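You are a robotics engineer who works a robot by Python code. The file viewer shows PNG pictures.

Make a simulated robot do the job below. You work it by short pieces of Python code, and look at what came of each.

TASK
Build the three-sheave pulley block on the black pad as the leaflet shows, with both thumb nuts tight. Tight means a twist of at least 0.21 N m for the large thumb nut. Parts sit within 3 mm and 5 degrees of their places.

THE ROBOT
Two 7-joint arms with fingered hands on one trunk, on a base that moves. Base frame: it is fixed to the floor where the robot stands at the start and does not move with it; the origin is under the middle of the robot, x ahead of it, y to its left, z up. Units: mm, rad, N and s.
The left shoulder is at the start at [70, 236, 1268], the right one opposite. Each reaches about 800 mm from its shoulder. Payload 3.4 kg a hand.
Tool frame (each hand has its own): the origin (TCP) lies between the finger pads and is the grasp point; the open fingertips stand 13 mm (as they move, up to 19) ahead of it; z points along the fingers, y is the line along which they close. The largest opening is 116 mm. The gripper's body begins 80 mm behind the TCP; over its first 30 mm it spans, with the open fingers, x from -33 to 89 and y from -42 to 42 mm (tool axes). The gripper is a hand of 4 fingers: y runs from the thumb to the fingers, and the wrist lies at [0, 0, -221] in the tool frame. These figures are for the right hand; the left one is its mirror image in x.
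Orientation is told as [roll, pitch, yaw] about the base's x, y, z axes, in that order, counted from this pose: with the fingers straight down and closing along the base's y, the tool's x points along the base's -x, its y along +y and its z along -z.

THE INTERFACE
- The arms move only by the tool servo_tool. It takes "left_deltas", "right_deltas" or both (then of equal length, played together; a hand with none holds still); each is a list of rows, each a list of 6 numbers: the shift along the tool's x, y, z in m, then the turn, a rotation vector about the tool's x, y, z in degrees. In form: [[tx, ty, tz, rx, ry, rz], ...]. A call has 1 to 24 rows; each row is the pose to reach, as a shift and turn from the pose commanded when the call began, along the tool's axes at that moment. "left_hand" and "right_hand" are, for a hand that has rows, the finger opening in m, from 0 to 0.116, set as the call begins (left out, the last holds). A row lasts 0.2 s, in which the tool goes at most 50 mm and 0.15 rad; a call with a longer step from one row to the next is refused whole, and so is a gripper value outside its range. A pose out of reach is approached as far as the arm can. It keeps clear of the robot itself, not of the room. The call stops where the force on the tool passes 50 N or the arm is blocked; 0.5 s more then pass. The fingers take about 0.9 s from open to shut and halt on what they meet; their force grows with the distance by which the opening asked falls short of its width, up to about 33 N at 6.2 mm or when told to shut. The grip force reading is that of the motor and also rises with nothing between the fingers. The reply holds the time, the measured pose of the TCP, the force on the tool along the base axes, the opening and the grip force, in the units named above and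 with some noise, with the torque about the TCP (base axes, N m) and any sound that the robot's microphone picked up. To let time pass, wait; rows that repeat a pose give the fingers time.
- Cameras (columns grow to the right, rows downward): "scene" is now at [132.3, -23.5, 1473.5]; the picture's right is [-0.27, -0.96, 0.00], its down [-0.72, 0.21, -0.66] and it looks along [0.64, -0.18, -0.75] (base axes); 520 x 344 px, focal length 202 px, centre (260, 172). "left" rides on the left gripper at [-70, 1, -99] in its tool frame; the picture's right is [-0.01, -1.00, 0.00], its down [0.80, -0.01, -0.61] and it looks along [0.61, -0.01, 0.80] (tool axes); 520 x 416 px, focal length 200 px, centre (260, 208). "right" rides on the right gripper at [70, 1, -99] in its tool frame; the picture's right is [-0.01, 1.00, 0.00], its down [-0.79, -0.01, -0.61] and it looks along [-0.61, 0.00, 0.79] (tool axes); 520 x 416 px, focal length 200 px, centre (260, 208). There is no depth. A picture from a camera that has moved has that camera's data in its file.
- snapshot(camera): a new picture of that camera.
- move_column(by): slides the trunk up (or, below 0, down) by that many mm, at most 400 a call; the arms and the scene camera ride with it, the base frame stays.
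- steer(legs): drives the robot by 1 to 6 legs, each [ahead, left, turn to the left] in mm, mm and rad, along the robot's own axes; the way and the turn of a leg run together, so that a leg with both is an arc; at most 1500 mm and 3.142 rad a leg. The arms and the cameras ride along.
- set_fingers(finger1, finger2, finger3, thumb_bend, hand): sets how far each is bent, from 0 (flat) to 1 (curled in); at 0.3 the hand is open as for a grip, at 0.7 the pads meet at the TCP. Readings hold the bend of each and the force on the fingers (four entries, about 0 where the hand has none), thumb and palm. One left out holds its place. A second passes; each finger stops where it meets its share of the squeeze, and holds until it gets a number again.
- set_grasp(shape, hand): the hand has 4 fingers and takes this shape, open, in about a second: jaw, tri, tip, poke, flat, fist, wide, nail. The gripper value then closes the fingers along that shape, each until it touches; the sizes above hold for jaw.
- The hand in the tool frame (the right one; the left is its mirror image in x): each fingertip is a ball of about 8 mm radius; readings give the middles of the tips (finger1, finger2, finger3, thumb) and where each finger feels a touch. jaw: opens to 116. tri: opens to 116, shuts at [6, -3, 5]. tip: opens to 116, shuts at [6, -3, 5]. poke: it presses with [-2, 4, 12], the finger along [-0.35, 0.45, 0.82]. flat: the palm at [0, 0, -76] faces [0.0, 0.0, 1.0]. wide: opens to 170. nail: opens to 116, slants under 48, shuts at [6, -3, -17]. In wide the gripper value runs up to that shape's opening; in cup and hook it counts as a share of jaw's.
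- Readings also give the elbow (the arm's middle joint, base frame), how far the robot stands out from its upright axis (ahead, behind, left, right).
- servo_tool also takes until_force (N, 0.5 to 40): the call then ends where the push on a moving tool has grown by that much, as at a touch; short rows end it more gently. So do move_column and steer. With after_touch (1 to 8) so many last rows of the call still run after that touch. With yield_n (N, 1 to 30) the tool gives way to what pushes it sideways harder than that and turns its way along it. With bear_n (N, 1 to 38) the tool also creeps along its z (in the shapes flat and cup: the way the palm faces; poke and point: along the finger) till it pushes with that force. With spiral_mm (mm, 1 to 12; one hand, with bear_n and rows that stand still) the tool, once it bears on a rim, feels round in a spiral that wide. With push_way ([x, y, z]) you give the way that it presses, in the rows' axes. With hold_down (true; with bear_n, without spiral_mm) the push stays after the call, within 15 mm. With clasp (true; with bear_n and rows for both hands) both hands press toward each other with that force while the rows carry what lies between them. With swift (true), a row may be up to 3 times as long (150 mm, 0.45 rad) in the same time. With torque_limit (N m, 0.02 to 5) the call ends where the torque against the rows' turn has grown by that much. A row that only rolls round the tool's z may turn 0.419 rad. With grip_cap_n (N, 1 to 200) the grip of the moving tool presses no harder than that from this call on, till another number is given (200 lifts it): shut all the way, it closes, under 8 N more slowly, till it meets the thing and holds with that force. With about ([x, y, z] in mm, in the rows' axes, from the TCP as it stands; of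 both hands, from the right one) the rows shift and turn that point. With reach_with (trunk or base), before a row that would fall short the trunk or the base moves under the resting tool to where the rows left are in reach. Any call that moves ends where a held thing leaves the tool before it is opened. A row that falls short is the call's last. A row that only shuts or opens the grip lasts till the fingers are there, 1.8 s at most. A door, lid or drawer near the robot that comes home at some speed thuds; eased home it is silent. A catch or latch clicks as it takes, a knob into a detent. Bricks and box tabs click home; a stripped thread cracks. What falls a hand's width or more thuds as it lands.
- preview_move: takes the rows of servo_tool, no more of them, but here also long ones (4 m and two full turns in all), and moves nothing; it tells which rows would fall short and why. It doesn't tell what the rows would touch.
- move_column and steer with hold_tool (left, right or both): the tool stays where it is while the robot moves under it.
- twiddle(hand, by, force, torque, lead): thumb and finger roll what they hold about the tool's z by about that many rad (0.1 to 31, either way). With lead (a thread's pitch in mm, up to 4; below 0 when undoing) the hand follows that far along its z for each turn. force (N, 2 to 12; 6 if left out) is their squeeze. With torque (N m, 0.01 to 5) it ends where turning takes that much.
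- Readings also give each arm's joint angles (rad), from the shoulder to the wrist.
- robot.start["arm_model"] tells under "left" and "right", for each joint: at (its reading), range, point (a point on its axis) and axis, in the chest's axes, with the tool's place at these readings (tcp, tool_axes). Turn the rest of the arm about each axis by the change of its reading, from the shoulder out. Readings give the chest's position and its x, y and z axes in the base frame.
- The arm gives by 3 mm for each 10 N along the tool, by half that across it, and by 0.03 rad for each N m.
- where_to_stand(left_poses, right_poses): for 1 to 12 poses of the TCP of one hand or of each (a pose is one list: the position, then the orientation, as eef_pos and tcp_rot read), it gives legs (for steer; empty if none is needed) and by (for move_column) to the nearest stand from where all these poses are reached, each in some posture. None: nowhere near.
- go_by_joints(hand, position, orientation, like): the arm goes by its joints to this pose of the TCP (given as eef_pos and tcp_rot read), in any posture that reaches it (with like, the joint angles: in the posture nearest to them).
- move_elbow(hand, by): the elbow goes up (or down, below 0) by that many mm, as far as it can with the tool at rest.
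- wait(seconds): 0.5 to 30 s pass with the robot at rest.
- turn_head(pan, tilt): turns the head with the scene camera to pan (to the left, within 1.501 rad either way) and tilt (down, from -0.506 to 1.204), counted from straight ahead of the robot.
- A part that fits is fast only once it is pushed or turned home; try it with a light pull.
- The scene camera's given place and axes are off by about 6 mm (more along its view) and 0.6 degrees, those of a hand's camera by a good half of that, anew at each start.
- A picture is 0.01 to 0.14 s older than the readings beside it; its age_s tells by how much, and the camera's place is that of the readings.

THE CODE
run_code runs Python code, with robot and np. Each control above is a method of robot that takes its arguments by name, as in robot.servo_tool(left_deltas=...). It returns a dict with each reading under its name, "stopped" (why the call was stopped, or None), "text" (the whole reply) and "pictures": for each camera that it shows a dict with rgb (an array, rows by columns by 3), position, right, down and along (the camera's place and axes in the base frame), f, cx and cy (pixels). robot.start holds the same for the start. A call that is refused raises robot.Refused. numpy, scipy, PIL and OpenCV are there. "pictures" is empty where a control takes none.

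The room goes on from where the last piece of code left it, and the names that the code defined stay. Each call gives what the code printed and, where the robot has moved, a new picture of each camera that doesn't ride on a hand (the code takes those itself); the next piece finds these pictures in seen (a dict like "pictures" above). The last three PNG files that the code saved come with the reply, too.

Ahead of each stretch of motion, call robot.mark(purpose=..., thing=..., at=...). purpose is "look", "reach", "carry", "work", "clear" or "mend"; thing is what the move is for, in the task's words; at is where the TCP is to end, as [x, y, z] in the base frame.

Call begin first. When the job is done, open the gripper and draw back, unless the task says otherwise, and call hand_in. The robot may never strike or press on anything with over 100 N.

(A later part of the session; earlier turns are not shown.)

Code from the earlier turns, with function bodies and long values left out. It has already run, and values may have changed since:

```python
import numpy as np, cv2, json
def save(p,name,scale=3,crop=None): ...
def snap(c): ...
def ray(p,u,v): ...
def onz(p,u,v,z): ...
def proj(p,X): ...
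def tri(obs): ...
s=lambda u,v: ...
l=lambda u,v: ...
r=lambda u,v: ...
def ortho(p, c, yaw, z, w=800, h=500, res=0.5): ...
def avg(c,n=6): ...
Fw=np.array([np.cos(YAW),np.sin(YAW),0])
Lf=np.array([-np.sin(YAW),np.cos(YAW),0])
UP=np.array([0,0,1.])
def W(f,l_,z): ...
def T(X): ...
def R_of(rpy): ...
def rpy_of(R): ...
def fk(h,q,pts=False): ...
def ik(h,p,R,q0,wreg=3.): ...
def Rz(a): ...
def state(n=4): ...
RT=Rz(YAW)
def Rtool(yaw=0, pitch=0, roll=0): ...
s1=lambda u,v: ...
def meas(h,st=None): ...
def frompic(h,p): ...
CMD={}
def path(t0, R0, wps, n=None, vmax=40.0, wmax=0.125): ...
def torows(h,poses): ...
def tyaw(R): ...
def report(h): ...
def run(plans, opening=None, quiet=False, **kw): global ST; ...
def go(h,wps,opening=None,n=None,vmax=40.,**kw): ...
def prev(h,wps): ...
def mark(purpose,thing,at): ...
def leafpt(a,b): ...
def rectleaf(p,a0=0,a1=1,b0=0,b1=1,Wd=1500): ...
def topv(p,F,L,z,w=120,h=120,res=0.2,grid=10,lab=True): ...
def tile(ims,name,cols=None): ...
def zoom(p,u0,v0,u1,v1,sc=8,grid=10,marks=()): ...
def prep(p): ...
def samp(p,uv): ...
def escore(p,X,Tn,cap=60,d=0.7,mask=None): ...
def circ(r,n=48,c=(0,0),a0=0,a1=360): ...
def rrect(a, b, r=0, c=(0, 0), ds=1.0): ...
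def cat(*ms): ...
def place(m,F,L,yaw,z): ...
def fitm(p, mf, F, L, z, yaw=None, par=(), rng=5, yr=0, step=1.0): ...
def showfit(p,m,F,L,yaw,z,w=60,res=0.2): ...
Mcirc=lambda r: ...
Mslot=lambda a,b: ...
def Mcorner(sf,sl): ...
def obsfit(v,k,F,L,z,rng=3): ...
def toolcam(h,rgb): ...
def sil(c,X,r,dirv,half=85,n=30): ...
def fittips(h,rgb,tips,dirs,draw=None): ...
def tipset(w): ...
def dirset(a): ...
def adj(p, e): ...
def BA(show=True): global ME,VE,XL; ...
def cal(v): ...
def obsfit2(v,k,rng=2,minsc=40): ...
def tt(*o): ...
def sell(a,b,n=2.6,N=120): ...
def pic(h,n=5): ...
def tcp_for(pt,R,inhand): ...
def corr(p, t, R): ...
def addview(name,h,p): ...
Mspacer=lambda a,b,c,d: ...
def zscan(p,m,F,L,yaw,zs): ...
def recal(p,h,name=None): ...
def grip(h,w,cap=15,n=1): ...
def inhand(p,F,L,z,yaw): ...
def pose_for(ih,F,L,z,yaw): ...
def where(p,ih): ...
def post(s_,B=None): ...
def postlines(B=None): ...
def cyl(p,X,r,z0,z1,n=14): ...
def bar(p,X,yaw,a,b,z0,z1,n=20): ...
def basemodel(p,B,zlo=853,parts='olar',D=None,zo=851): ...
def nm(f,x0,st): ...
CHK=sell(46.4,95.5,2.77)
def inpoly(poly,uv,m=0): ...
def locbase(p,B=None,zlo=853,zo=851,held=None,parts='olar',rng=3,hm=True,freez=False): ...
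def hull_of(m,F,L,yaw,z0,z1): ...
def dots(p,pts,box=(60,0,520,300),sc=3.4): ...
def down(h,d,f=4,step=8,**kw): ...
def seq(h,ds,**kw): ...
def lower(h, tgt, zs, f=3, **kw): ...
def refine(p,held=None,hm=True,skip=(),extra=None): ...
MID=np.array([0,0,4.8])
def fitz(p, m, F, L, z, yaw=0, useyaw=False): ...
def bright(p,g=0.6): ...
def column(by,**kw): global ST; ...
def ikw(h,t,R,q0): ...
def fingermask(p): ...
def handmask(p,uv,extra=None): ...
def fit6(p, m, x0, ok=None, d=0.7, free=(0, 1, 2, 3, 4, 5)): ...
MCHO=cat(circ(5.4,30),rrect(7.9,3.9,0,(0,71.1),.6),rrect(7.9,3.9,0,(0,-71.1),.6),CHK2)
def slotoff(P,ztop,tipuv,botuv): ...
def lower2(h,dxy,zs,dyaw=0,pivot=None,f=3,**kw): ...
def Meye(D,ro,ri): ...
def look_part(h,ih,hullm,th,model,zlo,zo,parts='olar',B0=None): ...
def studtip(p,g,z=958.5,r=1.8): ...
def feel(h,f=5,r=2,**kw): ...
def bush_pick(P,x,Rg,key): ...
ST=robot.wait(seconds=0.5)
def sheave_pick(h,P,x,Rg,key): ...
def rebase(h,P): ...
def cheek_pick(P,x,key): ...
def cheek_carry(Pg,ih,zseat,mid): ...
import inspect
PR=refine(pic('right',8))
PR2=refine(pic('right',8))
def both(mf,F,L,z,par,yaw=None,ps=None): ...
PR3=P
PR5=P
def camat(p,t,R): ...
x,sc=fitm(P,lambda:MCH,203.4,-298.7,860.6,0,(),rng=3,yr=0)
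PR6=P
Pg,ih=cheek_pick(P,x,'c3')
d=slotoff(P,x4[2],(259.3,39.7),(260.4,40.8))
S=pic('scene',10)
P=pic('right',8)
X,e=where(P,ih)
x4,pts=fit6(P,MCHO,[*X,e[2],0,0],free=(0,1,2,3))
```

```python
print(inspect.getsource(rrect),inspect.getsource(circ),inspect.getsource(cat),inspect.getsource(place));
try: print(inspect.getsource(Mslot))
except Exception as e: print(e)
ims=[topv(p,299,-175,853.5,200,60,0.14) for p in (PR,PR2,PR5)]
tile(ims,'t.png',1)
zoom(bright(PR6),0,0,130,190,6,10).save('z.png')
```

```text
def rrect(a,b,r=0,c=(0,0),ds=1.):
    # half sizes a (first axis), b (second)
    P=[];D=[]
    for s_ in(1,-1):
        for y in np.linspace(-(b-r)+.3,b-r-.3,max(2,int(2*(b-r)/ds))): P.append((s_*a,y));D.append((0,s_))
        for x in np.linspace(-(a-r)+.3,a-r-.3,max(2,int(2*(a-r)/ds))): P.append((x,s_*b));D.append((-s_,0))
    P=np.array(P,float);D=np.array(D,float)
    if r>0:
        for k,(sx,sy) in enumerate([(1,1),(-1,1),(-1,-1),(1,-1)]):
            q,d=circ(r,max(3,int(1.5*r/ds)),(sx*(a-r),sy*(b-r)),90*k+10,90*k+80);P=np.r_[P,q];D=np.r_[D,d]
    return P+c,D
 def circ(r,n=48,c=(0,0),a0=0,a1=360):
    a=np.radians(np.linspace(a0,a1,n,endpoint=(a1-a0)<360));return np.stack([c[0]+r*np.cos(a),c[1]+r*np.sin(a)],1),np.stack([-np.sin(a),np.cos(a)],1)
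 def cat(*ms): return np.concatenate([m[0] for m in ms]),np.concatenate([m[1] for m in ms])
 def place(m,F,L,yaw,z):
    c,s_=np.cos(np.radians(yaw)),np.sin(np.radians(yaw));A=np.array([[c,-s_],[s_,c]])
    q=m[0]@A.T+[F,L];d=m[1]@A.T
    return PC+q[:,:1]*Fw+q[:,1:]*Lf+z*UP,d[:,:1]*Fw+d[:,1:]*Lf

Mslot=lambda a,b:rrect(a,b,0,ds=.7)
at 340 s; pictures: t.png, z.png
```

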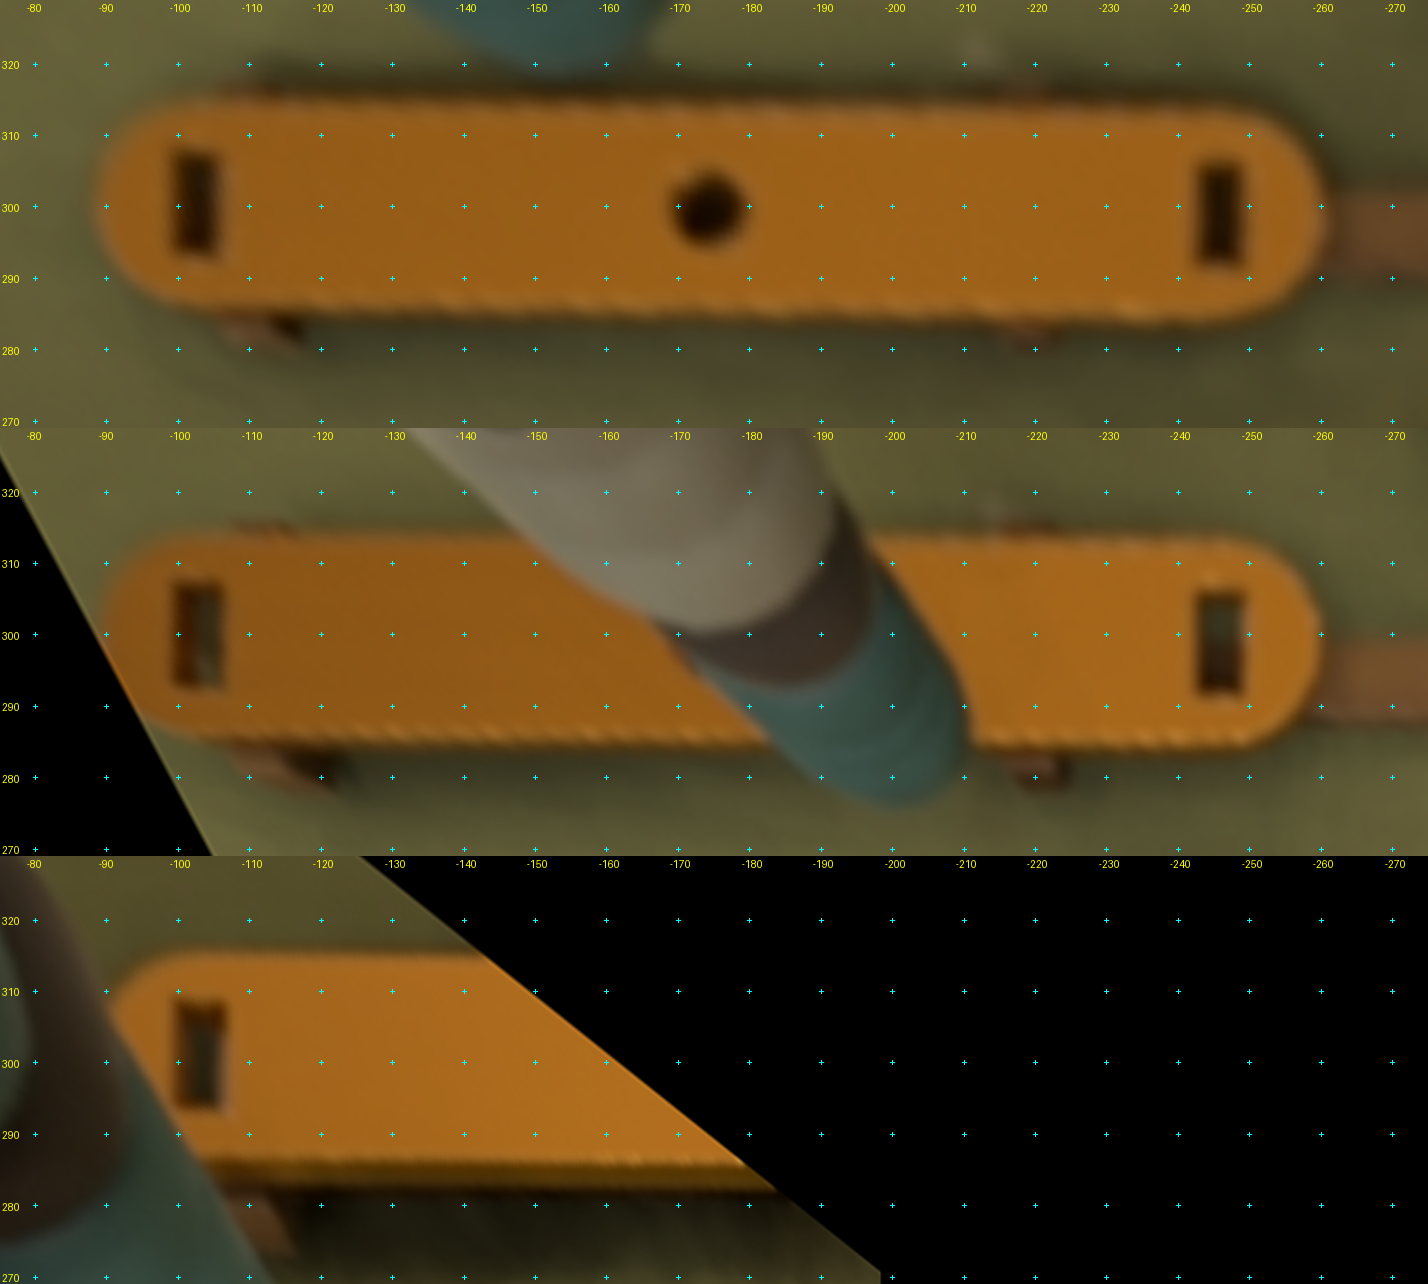

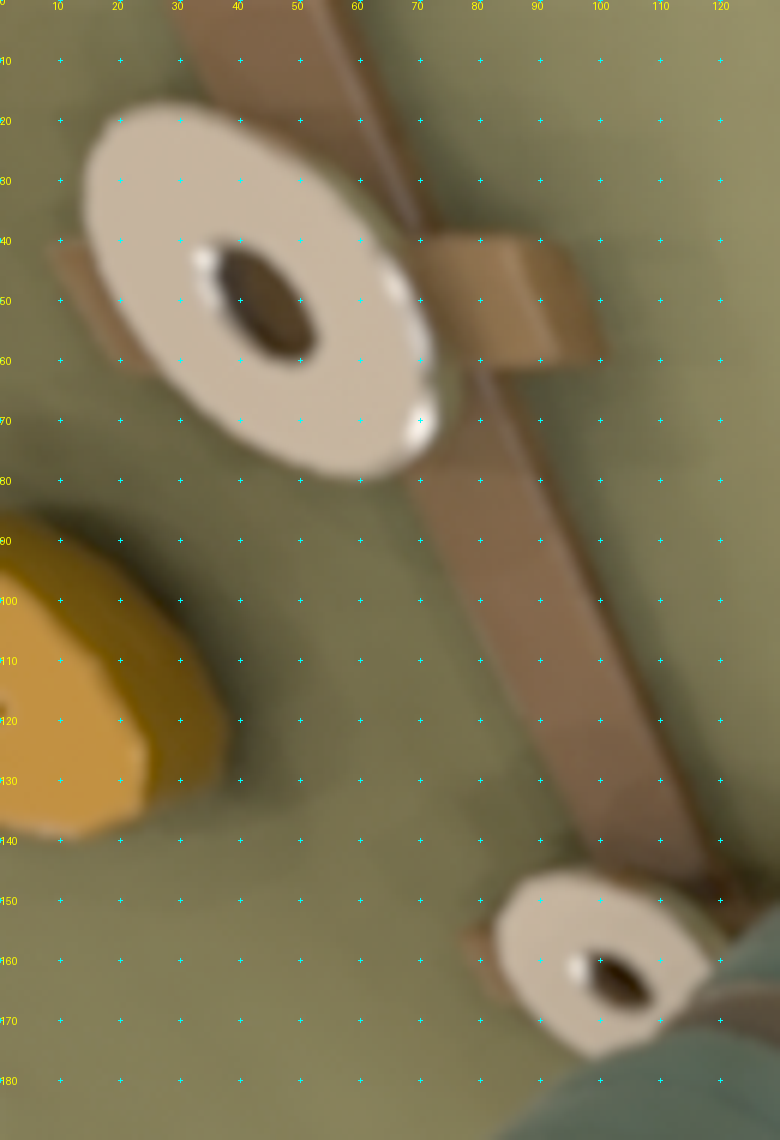

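```python
BASE=np.array([19.3,-9.1,-1.1]);ZC=931.8
Mstrap=lambda a=85.6,b=14.5,c=7.5,d=3.4,r=5.2:cat(rrect(b,a,b-.2),rrect(c,d,0,(0,71.2),.7),rrect(c,d,0,(0,-71.2),.7),circ(r,30))
print('strap',both(Mstrap,299.5,-174.3,854.3,(85.6,14.5,7.5,3.4,5.2),-0.6,(PR,PR2,PR5)))
t0,R0=CMD['right'];Rg=Rtool(89.4);hv=tcp_for(W(299.5,-174.3,876),Rg,MID)
wps=[(t0+25*UP,R0),(t0+54*UP+14*Fw-6*Lf,R0),(W(160,-110,975),Rg),(hv+25*UP+4*Lf-10*Fw,Rg),(hv,Rg)]
r_=prev('right',wps);assert 'every row' in r_['text']
mark('reach','strap',hv-22*UP)
run({'right':[(t0,R0)]*2+path(t0,R0,wps)},{'right':101})
P=refine(pic('right',8));PR8=P
print('strap',both(Mstrap,299.5,-174.3,854.3,(85.6,14.5,7.5,3.4,5.2),-0.6,(PR,PR2,PR5,PR8)))
x,sc=fitm(P,Mstrap,299.5,-174.3,854.3,-0.6,(),rng=3,yr=0);print(x,sc)
dots(P,place(Mstrap(),*x[:3],854.3)[0],(0,0,520,330),3).save('r.png')
```

```text
strap (array([ 299.27, -174.6 ,  854.21,   85.66,   14.36,    7.09,    3.18,    4.74,   -0.6 ]), 153)
every row is in reach
right fingertips at the last pose, as now bent (base frame): [[746.0, -351.0, 875.0], [761.0, -316.0, 874.0], [855.0, -354.0, 873.0], [841.0, -388.0, 874.0]]
right T [ 298.8 -173.8  881.1] rpy [ 0.2 -0.1 89.3] meas-cmd [-0.7  0.5  0.3] F [-0.9 -0.8  0. ] w 100.3 grip 0.1 q [ 1.2   0.52 -1.4   1.13 -1.85  1.42  0.76] stop: None t 344.3
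["right joints allow a turn about the tool's z of: [2.269, -3.665]"]
refine [-0.32 -0.32  0.27] 35 4 tool [ 299.6 -175.1  880.8] tool-cmd [ 0.1 -0.8  0. ]
strap (array([ 298.79, -174.97,  854.7 ,   85.12,   14.32,    7.18,    3.37,    4.97,   -0.58]), 203)
[ 298.748 -174.921   -0.642] 47.004539489746094
at 344 s; pictures: scene, r.png
```

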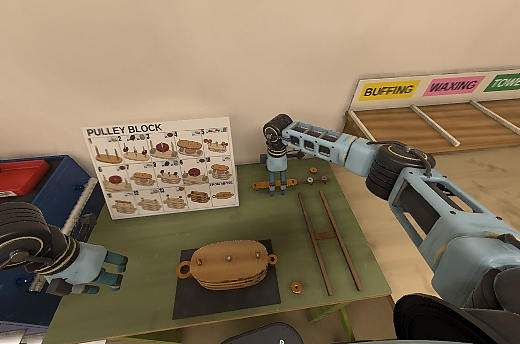

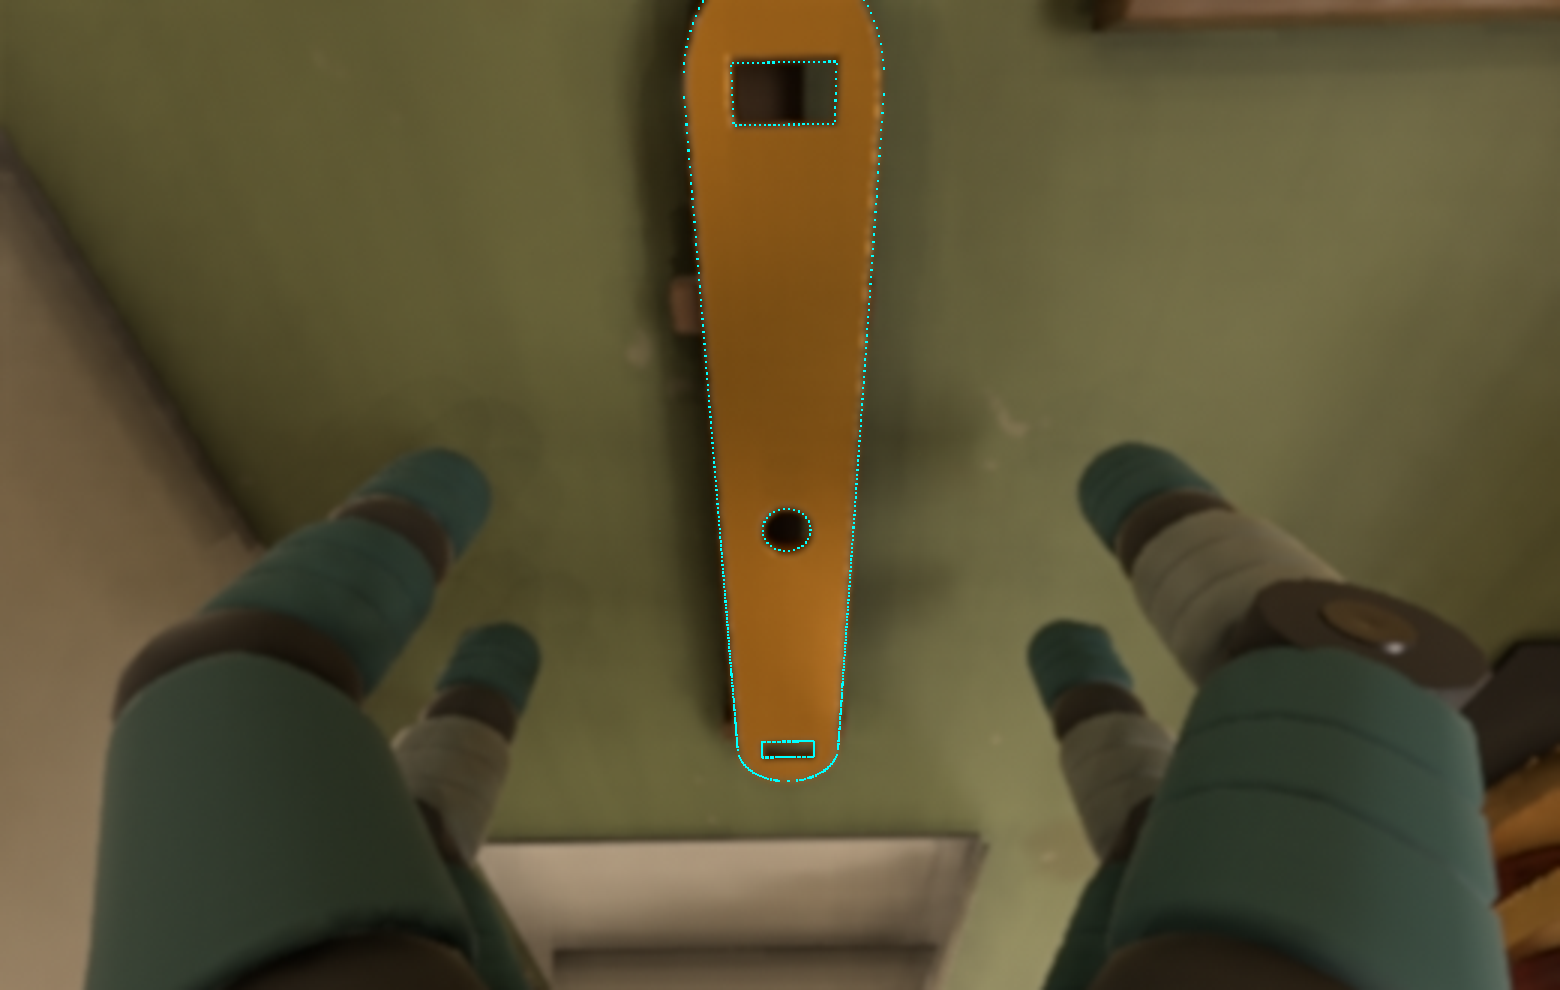

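```python
MST=Mstrap(85.4,14.4,7.3,3.35,5.0)
x4,pts=fit6(P,MST,[*x[:2],854.4,x[2],0,0],free=(0,1,2,3))
rebase('right',P);t=T(P['t']);D=t[2]-(x4[2]+3.9);d=x4[:2]-t[:2];print(D,d)
t0,R0=CMD['right']
run({'right':[(t0+RT@np.r_[d*min(1,2*u),-D*u],R0) for u in(.22,.45,.68,.85,.95,1)]},{'right':44},until_force=3)
P=pic('right',8)
x4,pts=fit6(P,MST,x4,free=(0,1,2,3));print(inhand(P,*x4[:4])[0],P['tips'])
dots(P,pts,(0,0,520,330),3).save('r.png')
```

```text
fit6 [ 298.75 -174.96  854.69   -0.63    0.      0.  ] 49 492
22.223712009760902 [-0.876  0.105]
right T [ 299.1 -175.6  857.1] rpy [-0.1 -0.1 89.1] meas-cmd [ 0.3 -0.6 -1.5] F [-0.1  0.3  0. ] w 43.5 grip 0.1 q [ 1.17  0.49 -1.41  1.08 -1.87  1.38  0.74] stop: None t 345.9
["right joints allow a turn about the tool's z of: [2.269, -3.665]"]
fit6 [ 298.84 -174.34  855.19   -0.66    0.      0.  ] 52 482
[-0.404  0.954  3.328] [[ 18.4  29.7   5.2]
 [-18.3  29.8   4.6]
 [-18.6 -29.8   5.4]
 [ 19.2 -30.    5.3]]
at 346 s; pictures: scene, r.png
```

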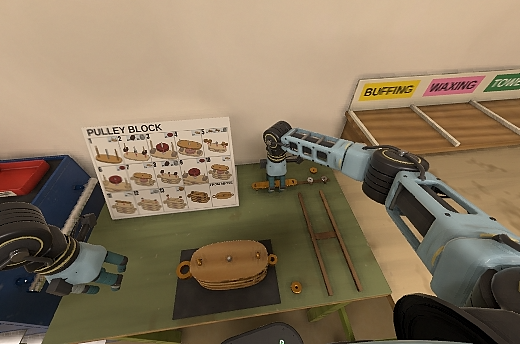

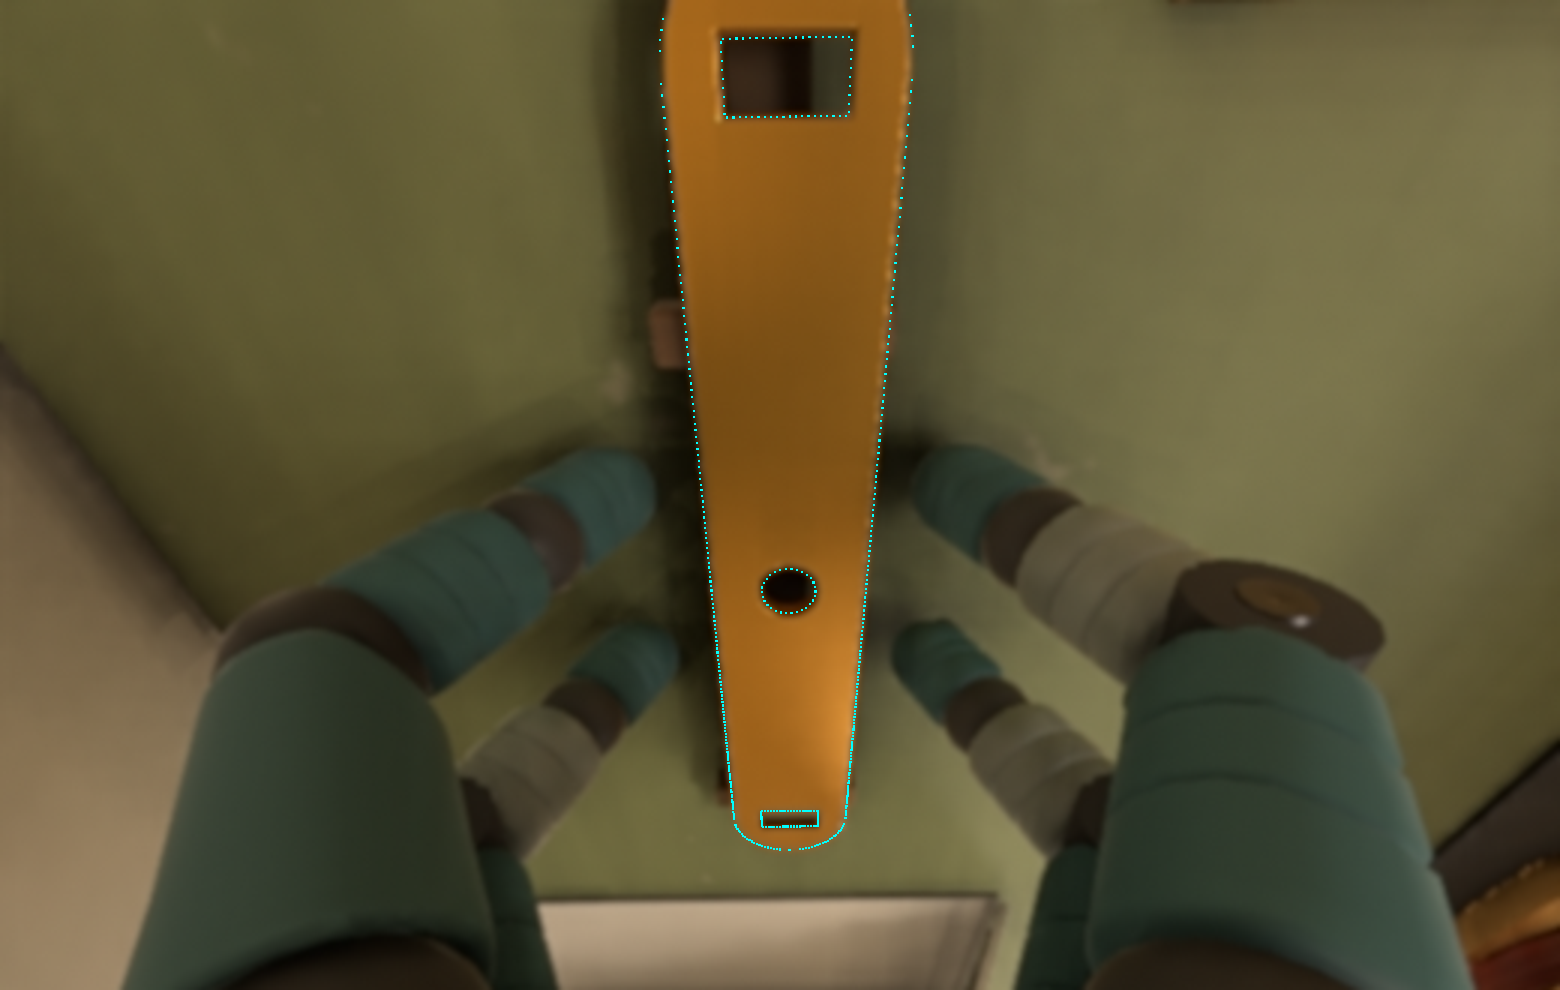

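```python
grip('right',16,9);print(ST.get('right_touch'))
Pg=pic('right',8);x4,pts=fit6(Pg,MST,x4,free=(0,1,2,3));ih=inhand(Pg,*x4[:4]);print(ih[0])
assert min(np.array(ST['right_finger forces'])[[0,1,2,4]])>3
rebase('right',Pg);t0,R0=CMD['right']
t3=pose_for(ih,*BASE[:2],969,BASE[2])
wps=[(t0+25*UP,R0),(W(215,-160,950),R0),(W(110,-45,984),t3[1]),(t3[0]+9*UP+14*Fw-1*Lf,t3[1]),(t3[0]+4*UP,t3[1]),t3]
r_=prev('right',wps);assert 'every row' in r_['text']
mark('carry','strap',pose_for(ih,*BASE[:2],941,BASE[2])[0])
go('right',wps)
P=refine(pic('right',8),held=hull_of(rrect(15,86,14),*BASE[:2],BASE[2],962,971));X,e=where(P,ih);print(X,e,ST['right_finger forces'])
x4,pts=fit6(P,MST,[*X,e[2],0,0],free=(0,1,2,3))
B,pb=locbase(P,BASE,zlo=937,zo=ZC,held=hull_of(rrect(15,86,14),*x4[:2],x4[3],x4[2]-4,x4[2]),parts='o',rng=2)
dots(P,np.r_[pts,pb],(0,0,520,330),3).save('r2.png')
zoom(bright(P),228,0,296,56,16,5).save('r.png')
```

```text
right T [ 299.  -176.   857.1] rpy [ 0.1 -0.1 89.1] meas-cmd [ 0.3 -1.1 -1.5] F [0.1 0.1 0.7] w 26.0 grip 9.3 q [ 1.17  0.49 -1.41  1.08 -1.87  1.38  0.74] stop: None t 347.6
["right joints allow a turn about the tool's z of: [2.269, -3.665]"]
[[19.4, 19.6, 3.9], [-19.2, 20.1, 3.6], [-18.7, -19.0, 4.6], [19.0, -20.3, 3.4]] [7.6, 7.3, 7.3, 0.1, 7.4, 0.0]
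[[18.7, 13.7, 3.8], [-18.8, 14.1, 4.3], [-18.7, -14.2, 3.9], [18.6, -14.5, 4.3]]
fit6 [ 299.8  -174.67  856.27   -0.81    0.      0.  ] 50 397
[-0.421  0.019  2.247]
every row is in reach
right fingertips at the last pose, as now bent (base frame): [[573.0, -106.0, 966.0], [587.0, -71.0, 966.0], [623.0, -86.0, 966.0], [610.0, -121.0, 966.0]]
right T [ 16.8  -9.7 970.2] rpy [-0.1 -0.1 89.1] meas-cmd [-2.6 -0.1 -1. ] F [ 0.4 -0.6 -2. ] w 26.0 grip 9.1 q [ 1.23  0.33 -1.46  2.07 -1.86  1.72  1.85] stop: None t 351.2
["right joints allow a turn about the tool's z of: [1.222, -4.887]"]
refine [0.52 0.12 0.06] 35 89 tool [ 17.9  -9.  969.5] tool-cmd [-1.4  0.5 -1.8]
[ 17.916  -8.606 967.241] [-0.069  0.018 -0.731] [7.5, 7.2, 7.3, 0.0, 7.3, 0.0]
fit6 [ 17.93  -8.48 966.68  -0.49   0.     0.  ] 31 396
base [19.22 -8.22 -0.9 ] 46 n 46
at 351 s; pictures: scene, r2.png, r.png
```

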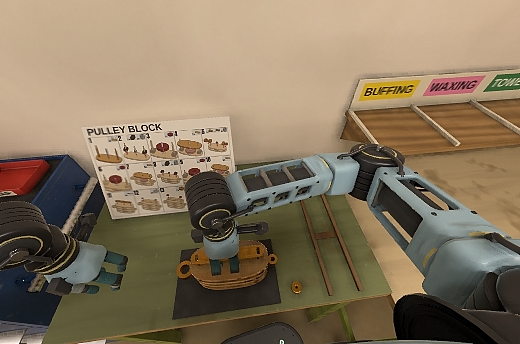

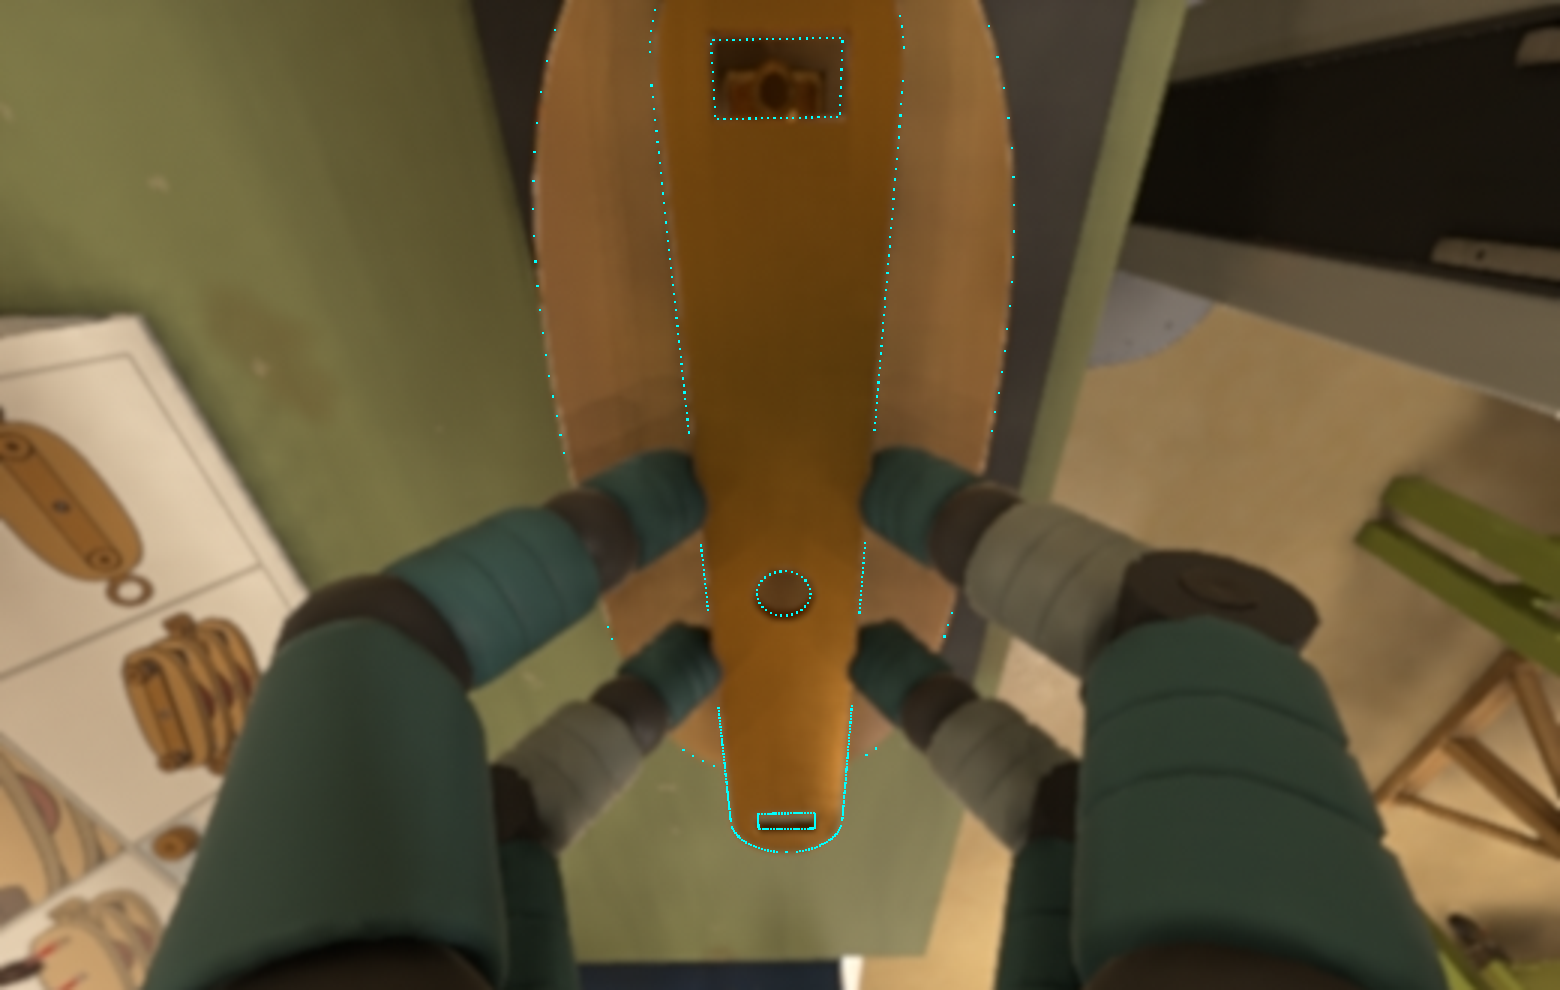

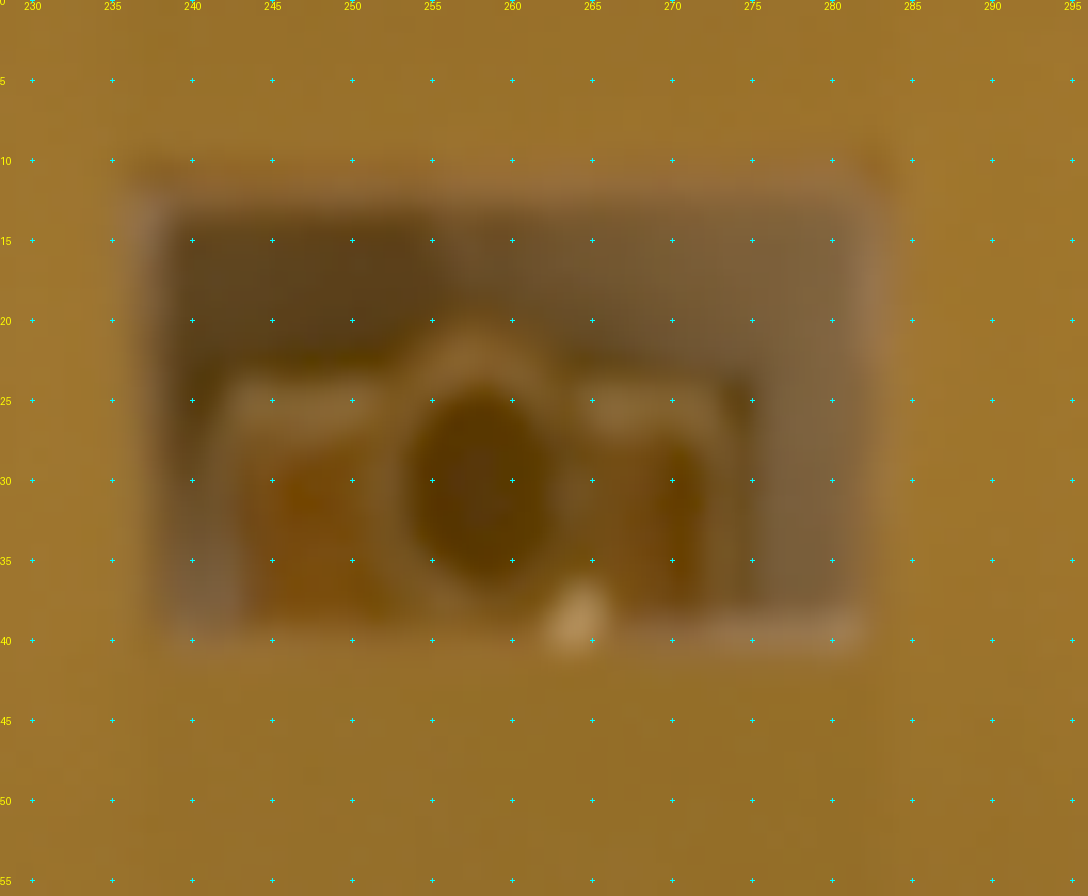

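```python
d=slotoff(P,x4[2]+6,(258,30.3),(259.7,26))
rebase('right',P)
t,R=CMD['right'];Q=Rz(np.radians(-0.35));piv=W(17.3,-79.7,966);t2=piv+Q@(t-piv)+RT@np.r_[d*0.8,0]
run({'right':[((t+t2)/2-0.5*UP,Q@R)]+[(t2-z*UP,Q@R) for z in(1.5,3,4.5,6.5,9,12,15,17)]},until_force=3)
P=pic('right',8);X,e=where(P,ih);print(X,e,ST['right_finger forces'])
x4,pts=fit6(P,MST,[*X,e[2],0,0],free=(0,1,2,3))
B,pb=locbase(P,BASE,zlo=937,zo=ZC,held=hull_of(rrect(15,86,14),*x4[:2],x4[3],x4[2]-4,x4[2]),parts='o',rng=2)
zoom(bright(P),228,0,296,56,16,5).save('r.png')
zoom(bright(P),235,180,290,300,9,5).save('r2.png')
```

```text
tip [ 17.735 -79.321 958.5  ] slot bottom [ 17.084 -80.153 962.684] move by [0.65  0.832]
right T [ 18.7 -10.1 952.8] rpy [ 0.2  0.1 88.6] meas-cmd [-0.1 -1.7  0.3] F [ 0.4 -0.7 -2.4] w 26.1 grip 8.5 q [ 1.21  0.34 -1.49  2.05 -1.89  1.69  1.85] stop: None t 353.4
["right joints allow a turn about the tool's z of: [1.222, -4.887]"]
[ 18.15  -10.847 952.146] [-0.177  0.155 -1.281] [7.5, 7.3, 7.4, 0.0, 7.4, 0.0]
fit6 [ 18.14 -10.74 951.56  -1.19   0.     0.  ] 35 396
base [ 17.19 -11.52  -0.29] 41 n 49
at 353 s; pictures: scene, r.png, r2.png
```

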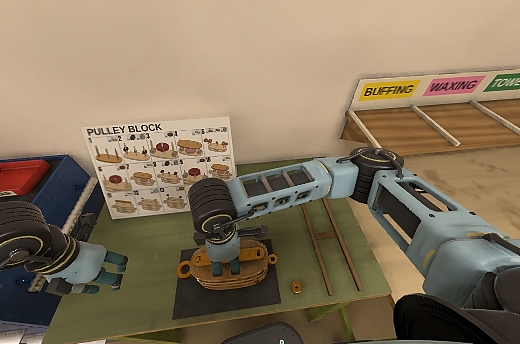

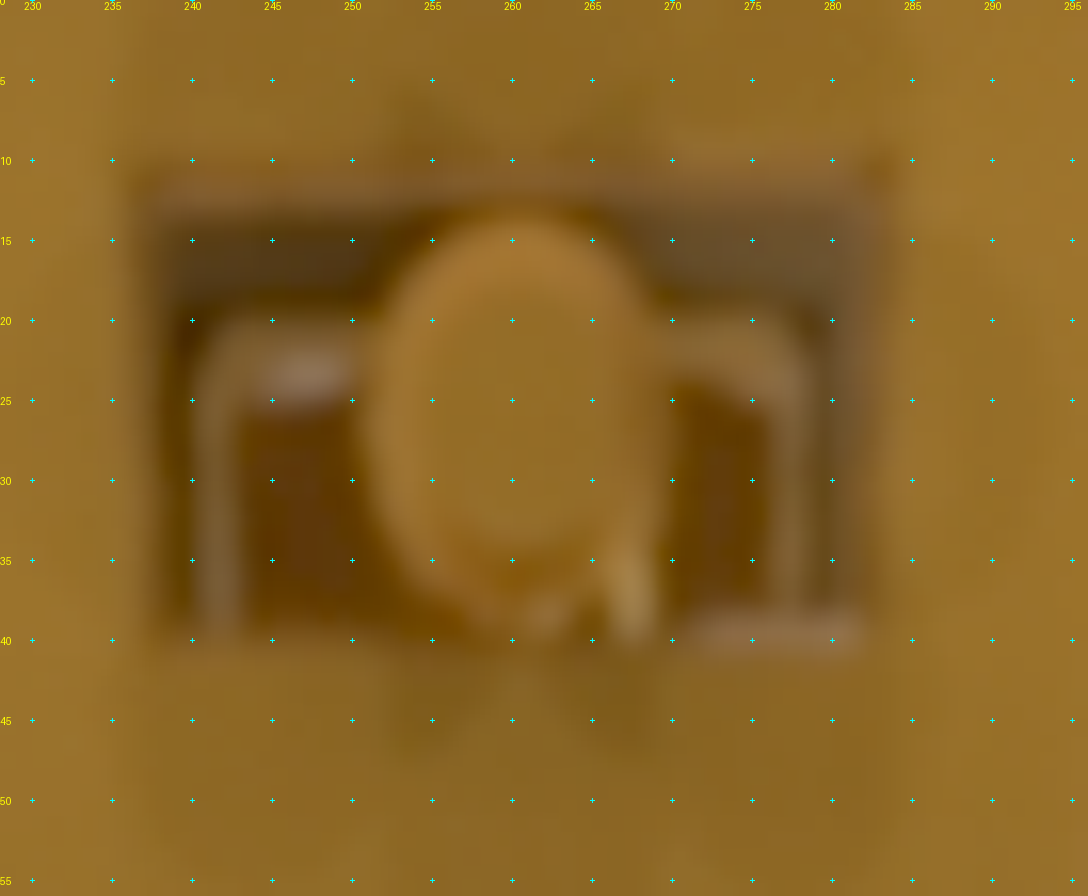

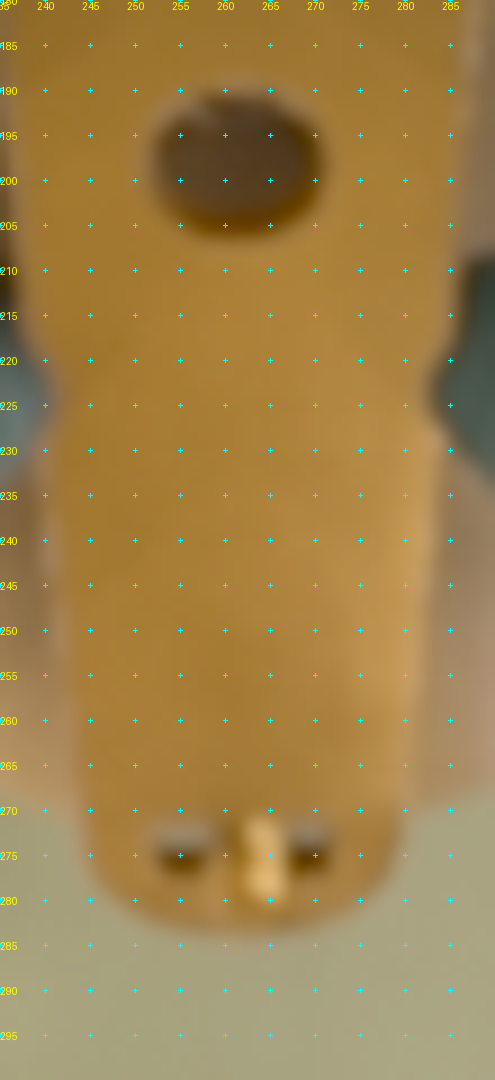

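```python
lower2('right',np.array([0,0.4]),[1.5,3,4.5,6,7.2,8.2,9.2,10.2,11],f=2.5)
P=refine(pic('right',8),held=hull_of(rrect(15,86,14),*BASE[:2],BASE[2],936,943));X,e=where(P,ih);print(X,e,ST['right_finger forces'],ST.get('right_touch'))
zoom(P,0,0,520,330,3,0).save('r2.png')
```

```text
right T [ 17.5  -9.2 947.4] rpy [ 0.2  0.1 88.6] meas-cmd [0. 0. 0.] F [ 0.  -0.9 -1.3] w 26.1 grip 8.7 q [ 1.2   0.34 -1.5   2.05 -1.91  1.68  1.84] stop: stopped in row 7 (right hand): the force on the tool changed by as much as was asked; the commanded pose now lies on the row's line, as far along as the tool got t 355.3
["right joints allow a turn about the tool's z of: [1.222, -4.887]", "stopped in row 7 (right hand): the force on the tool changed by as much as was asked; the commanded pose now lies on the row's line, as far along as the tool got"]
refine [ 1.03  0.73 -0.84] 28 86 tool [ 19.2  -8.2 947.3] tool-cmd [ 1.7  1.  -0.1]
[ 19.179  -7.785 945.07 ] [-0.21   0.014 -1.224] [7.6, 7.9, 7.7, 0.0, 7.6, 0.0] [[18.3, 13.9, 4.1], [-18.5, 13.9, 4.6], [-19.2, -14.1, 3.9], [18.6, -13.7, 3.3]]
at 355 s; pictures: scene, r2.png
```

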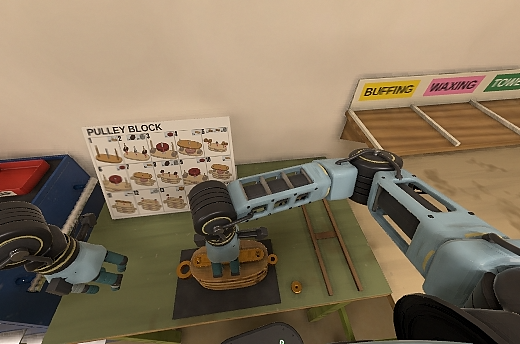

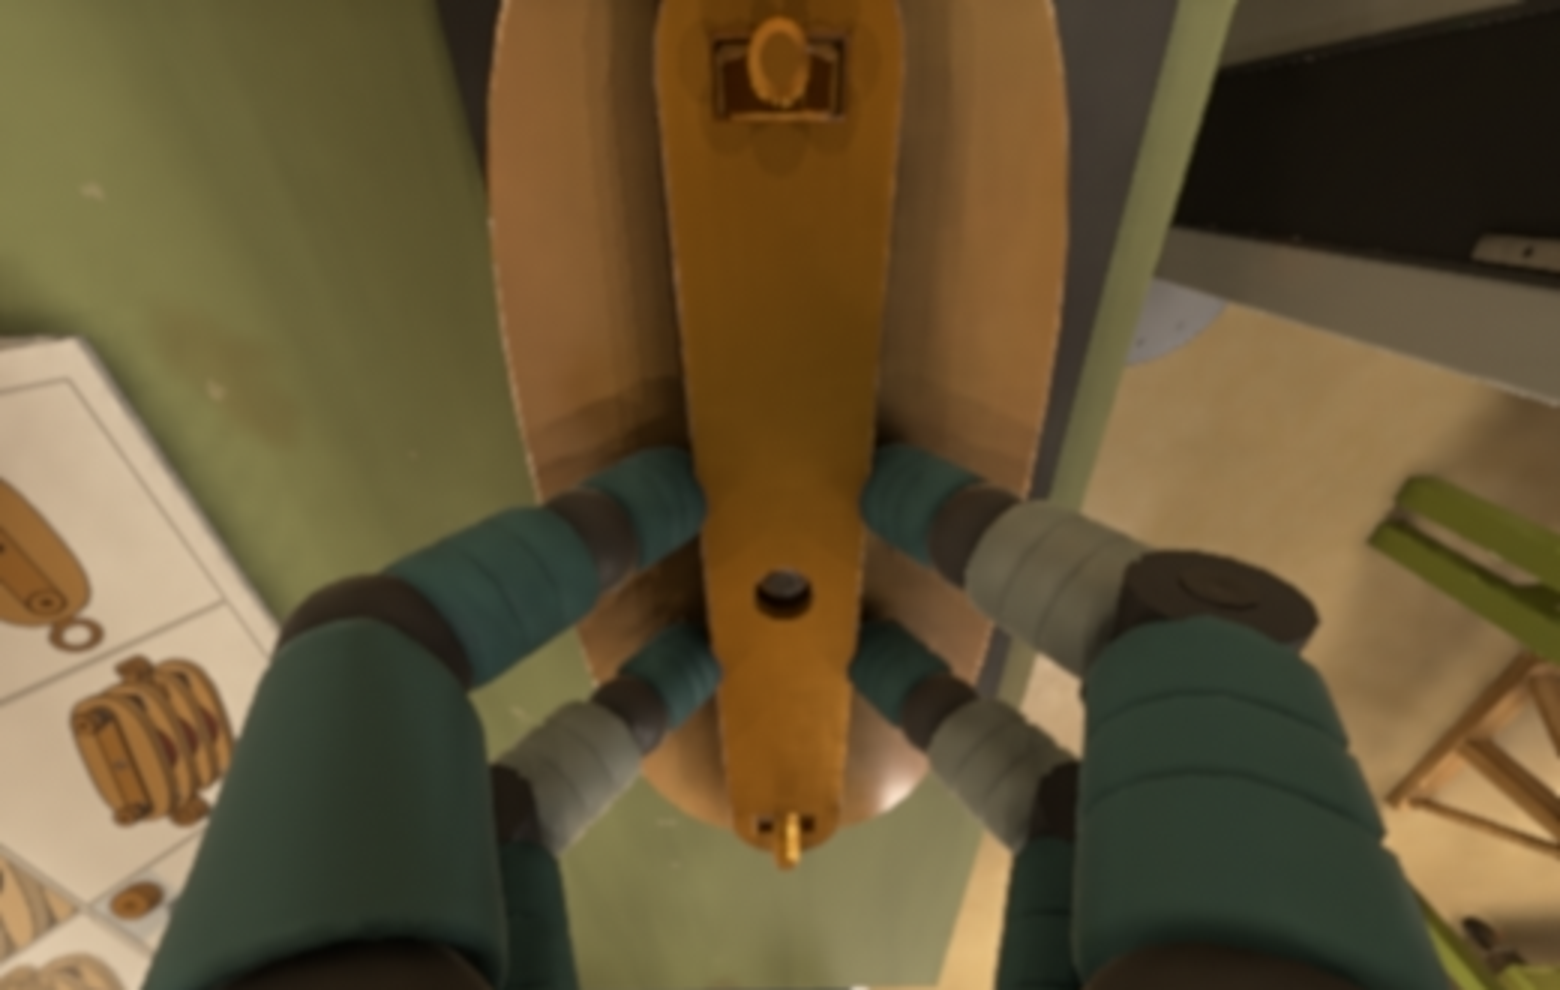

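```python
mark('clear','strap',CMD['right'][0]+40*UP)
grip('right',37,9)
P=refine(pic('right',8),held=hull_of(rrect(15,86,14),*BASE[:2],BASE[2],932,940));PB1=P
x4,pts=fit6(P,MST,[19.2,-8.5,936.5,-1.1,0,0],free=(0,1,2,3,4))
xo=fit6(P,CHK,[19.2,-8.5,932.5,-1.1,0,0],free=(0,1,2,3))
dots(P,np.r_[pts,xo[1]],(0,0,520,330),3).save('r2.png')
tile([topv(p,300,-335,z,110,60,0.2) for z in(843.5,850.5) for p in(PR2,PR3,PR6)],'t.png',3)
```

```text
right T [ 17.5  -9.1 947.9] rpy [ 0.2  0.1 88.6] meas-cmd [-0.   0.1  0.5] F [-0.  -0.5  0.4] w 37.1 grip 0.0 q [ 1.2   0.34 -1.5   2.05 -1.91  1.68  1.84] stop: None t 356.5
["right joints allow a turn about the tool's z of: [1.222, -4.887]"]
[[19.7, 25.4, 5.1], [-18.5, 26.6, 5.6], [-19.1, -26.2, 5.1], [18.5, -26.4, 4.4]] [0.0, 0.0, 0.0, 0.0, 0.0, 0.0]
refine [ 0.9   0.36 -1.23] 27 96 tool [ 19.   -8.5 947.4] tool-cmd [1.4 0.6 0. ]
fit6 [ 18.94  -7.69 934.57  -1.26   0.87   0.  ] 33 485
fit6 [ 19.2   -8.7  931.63  -1.05   0.     0.  ] 43 60
at 357 s; pictures: scene, r2.png, t.png
```

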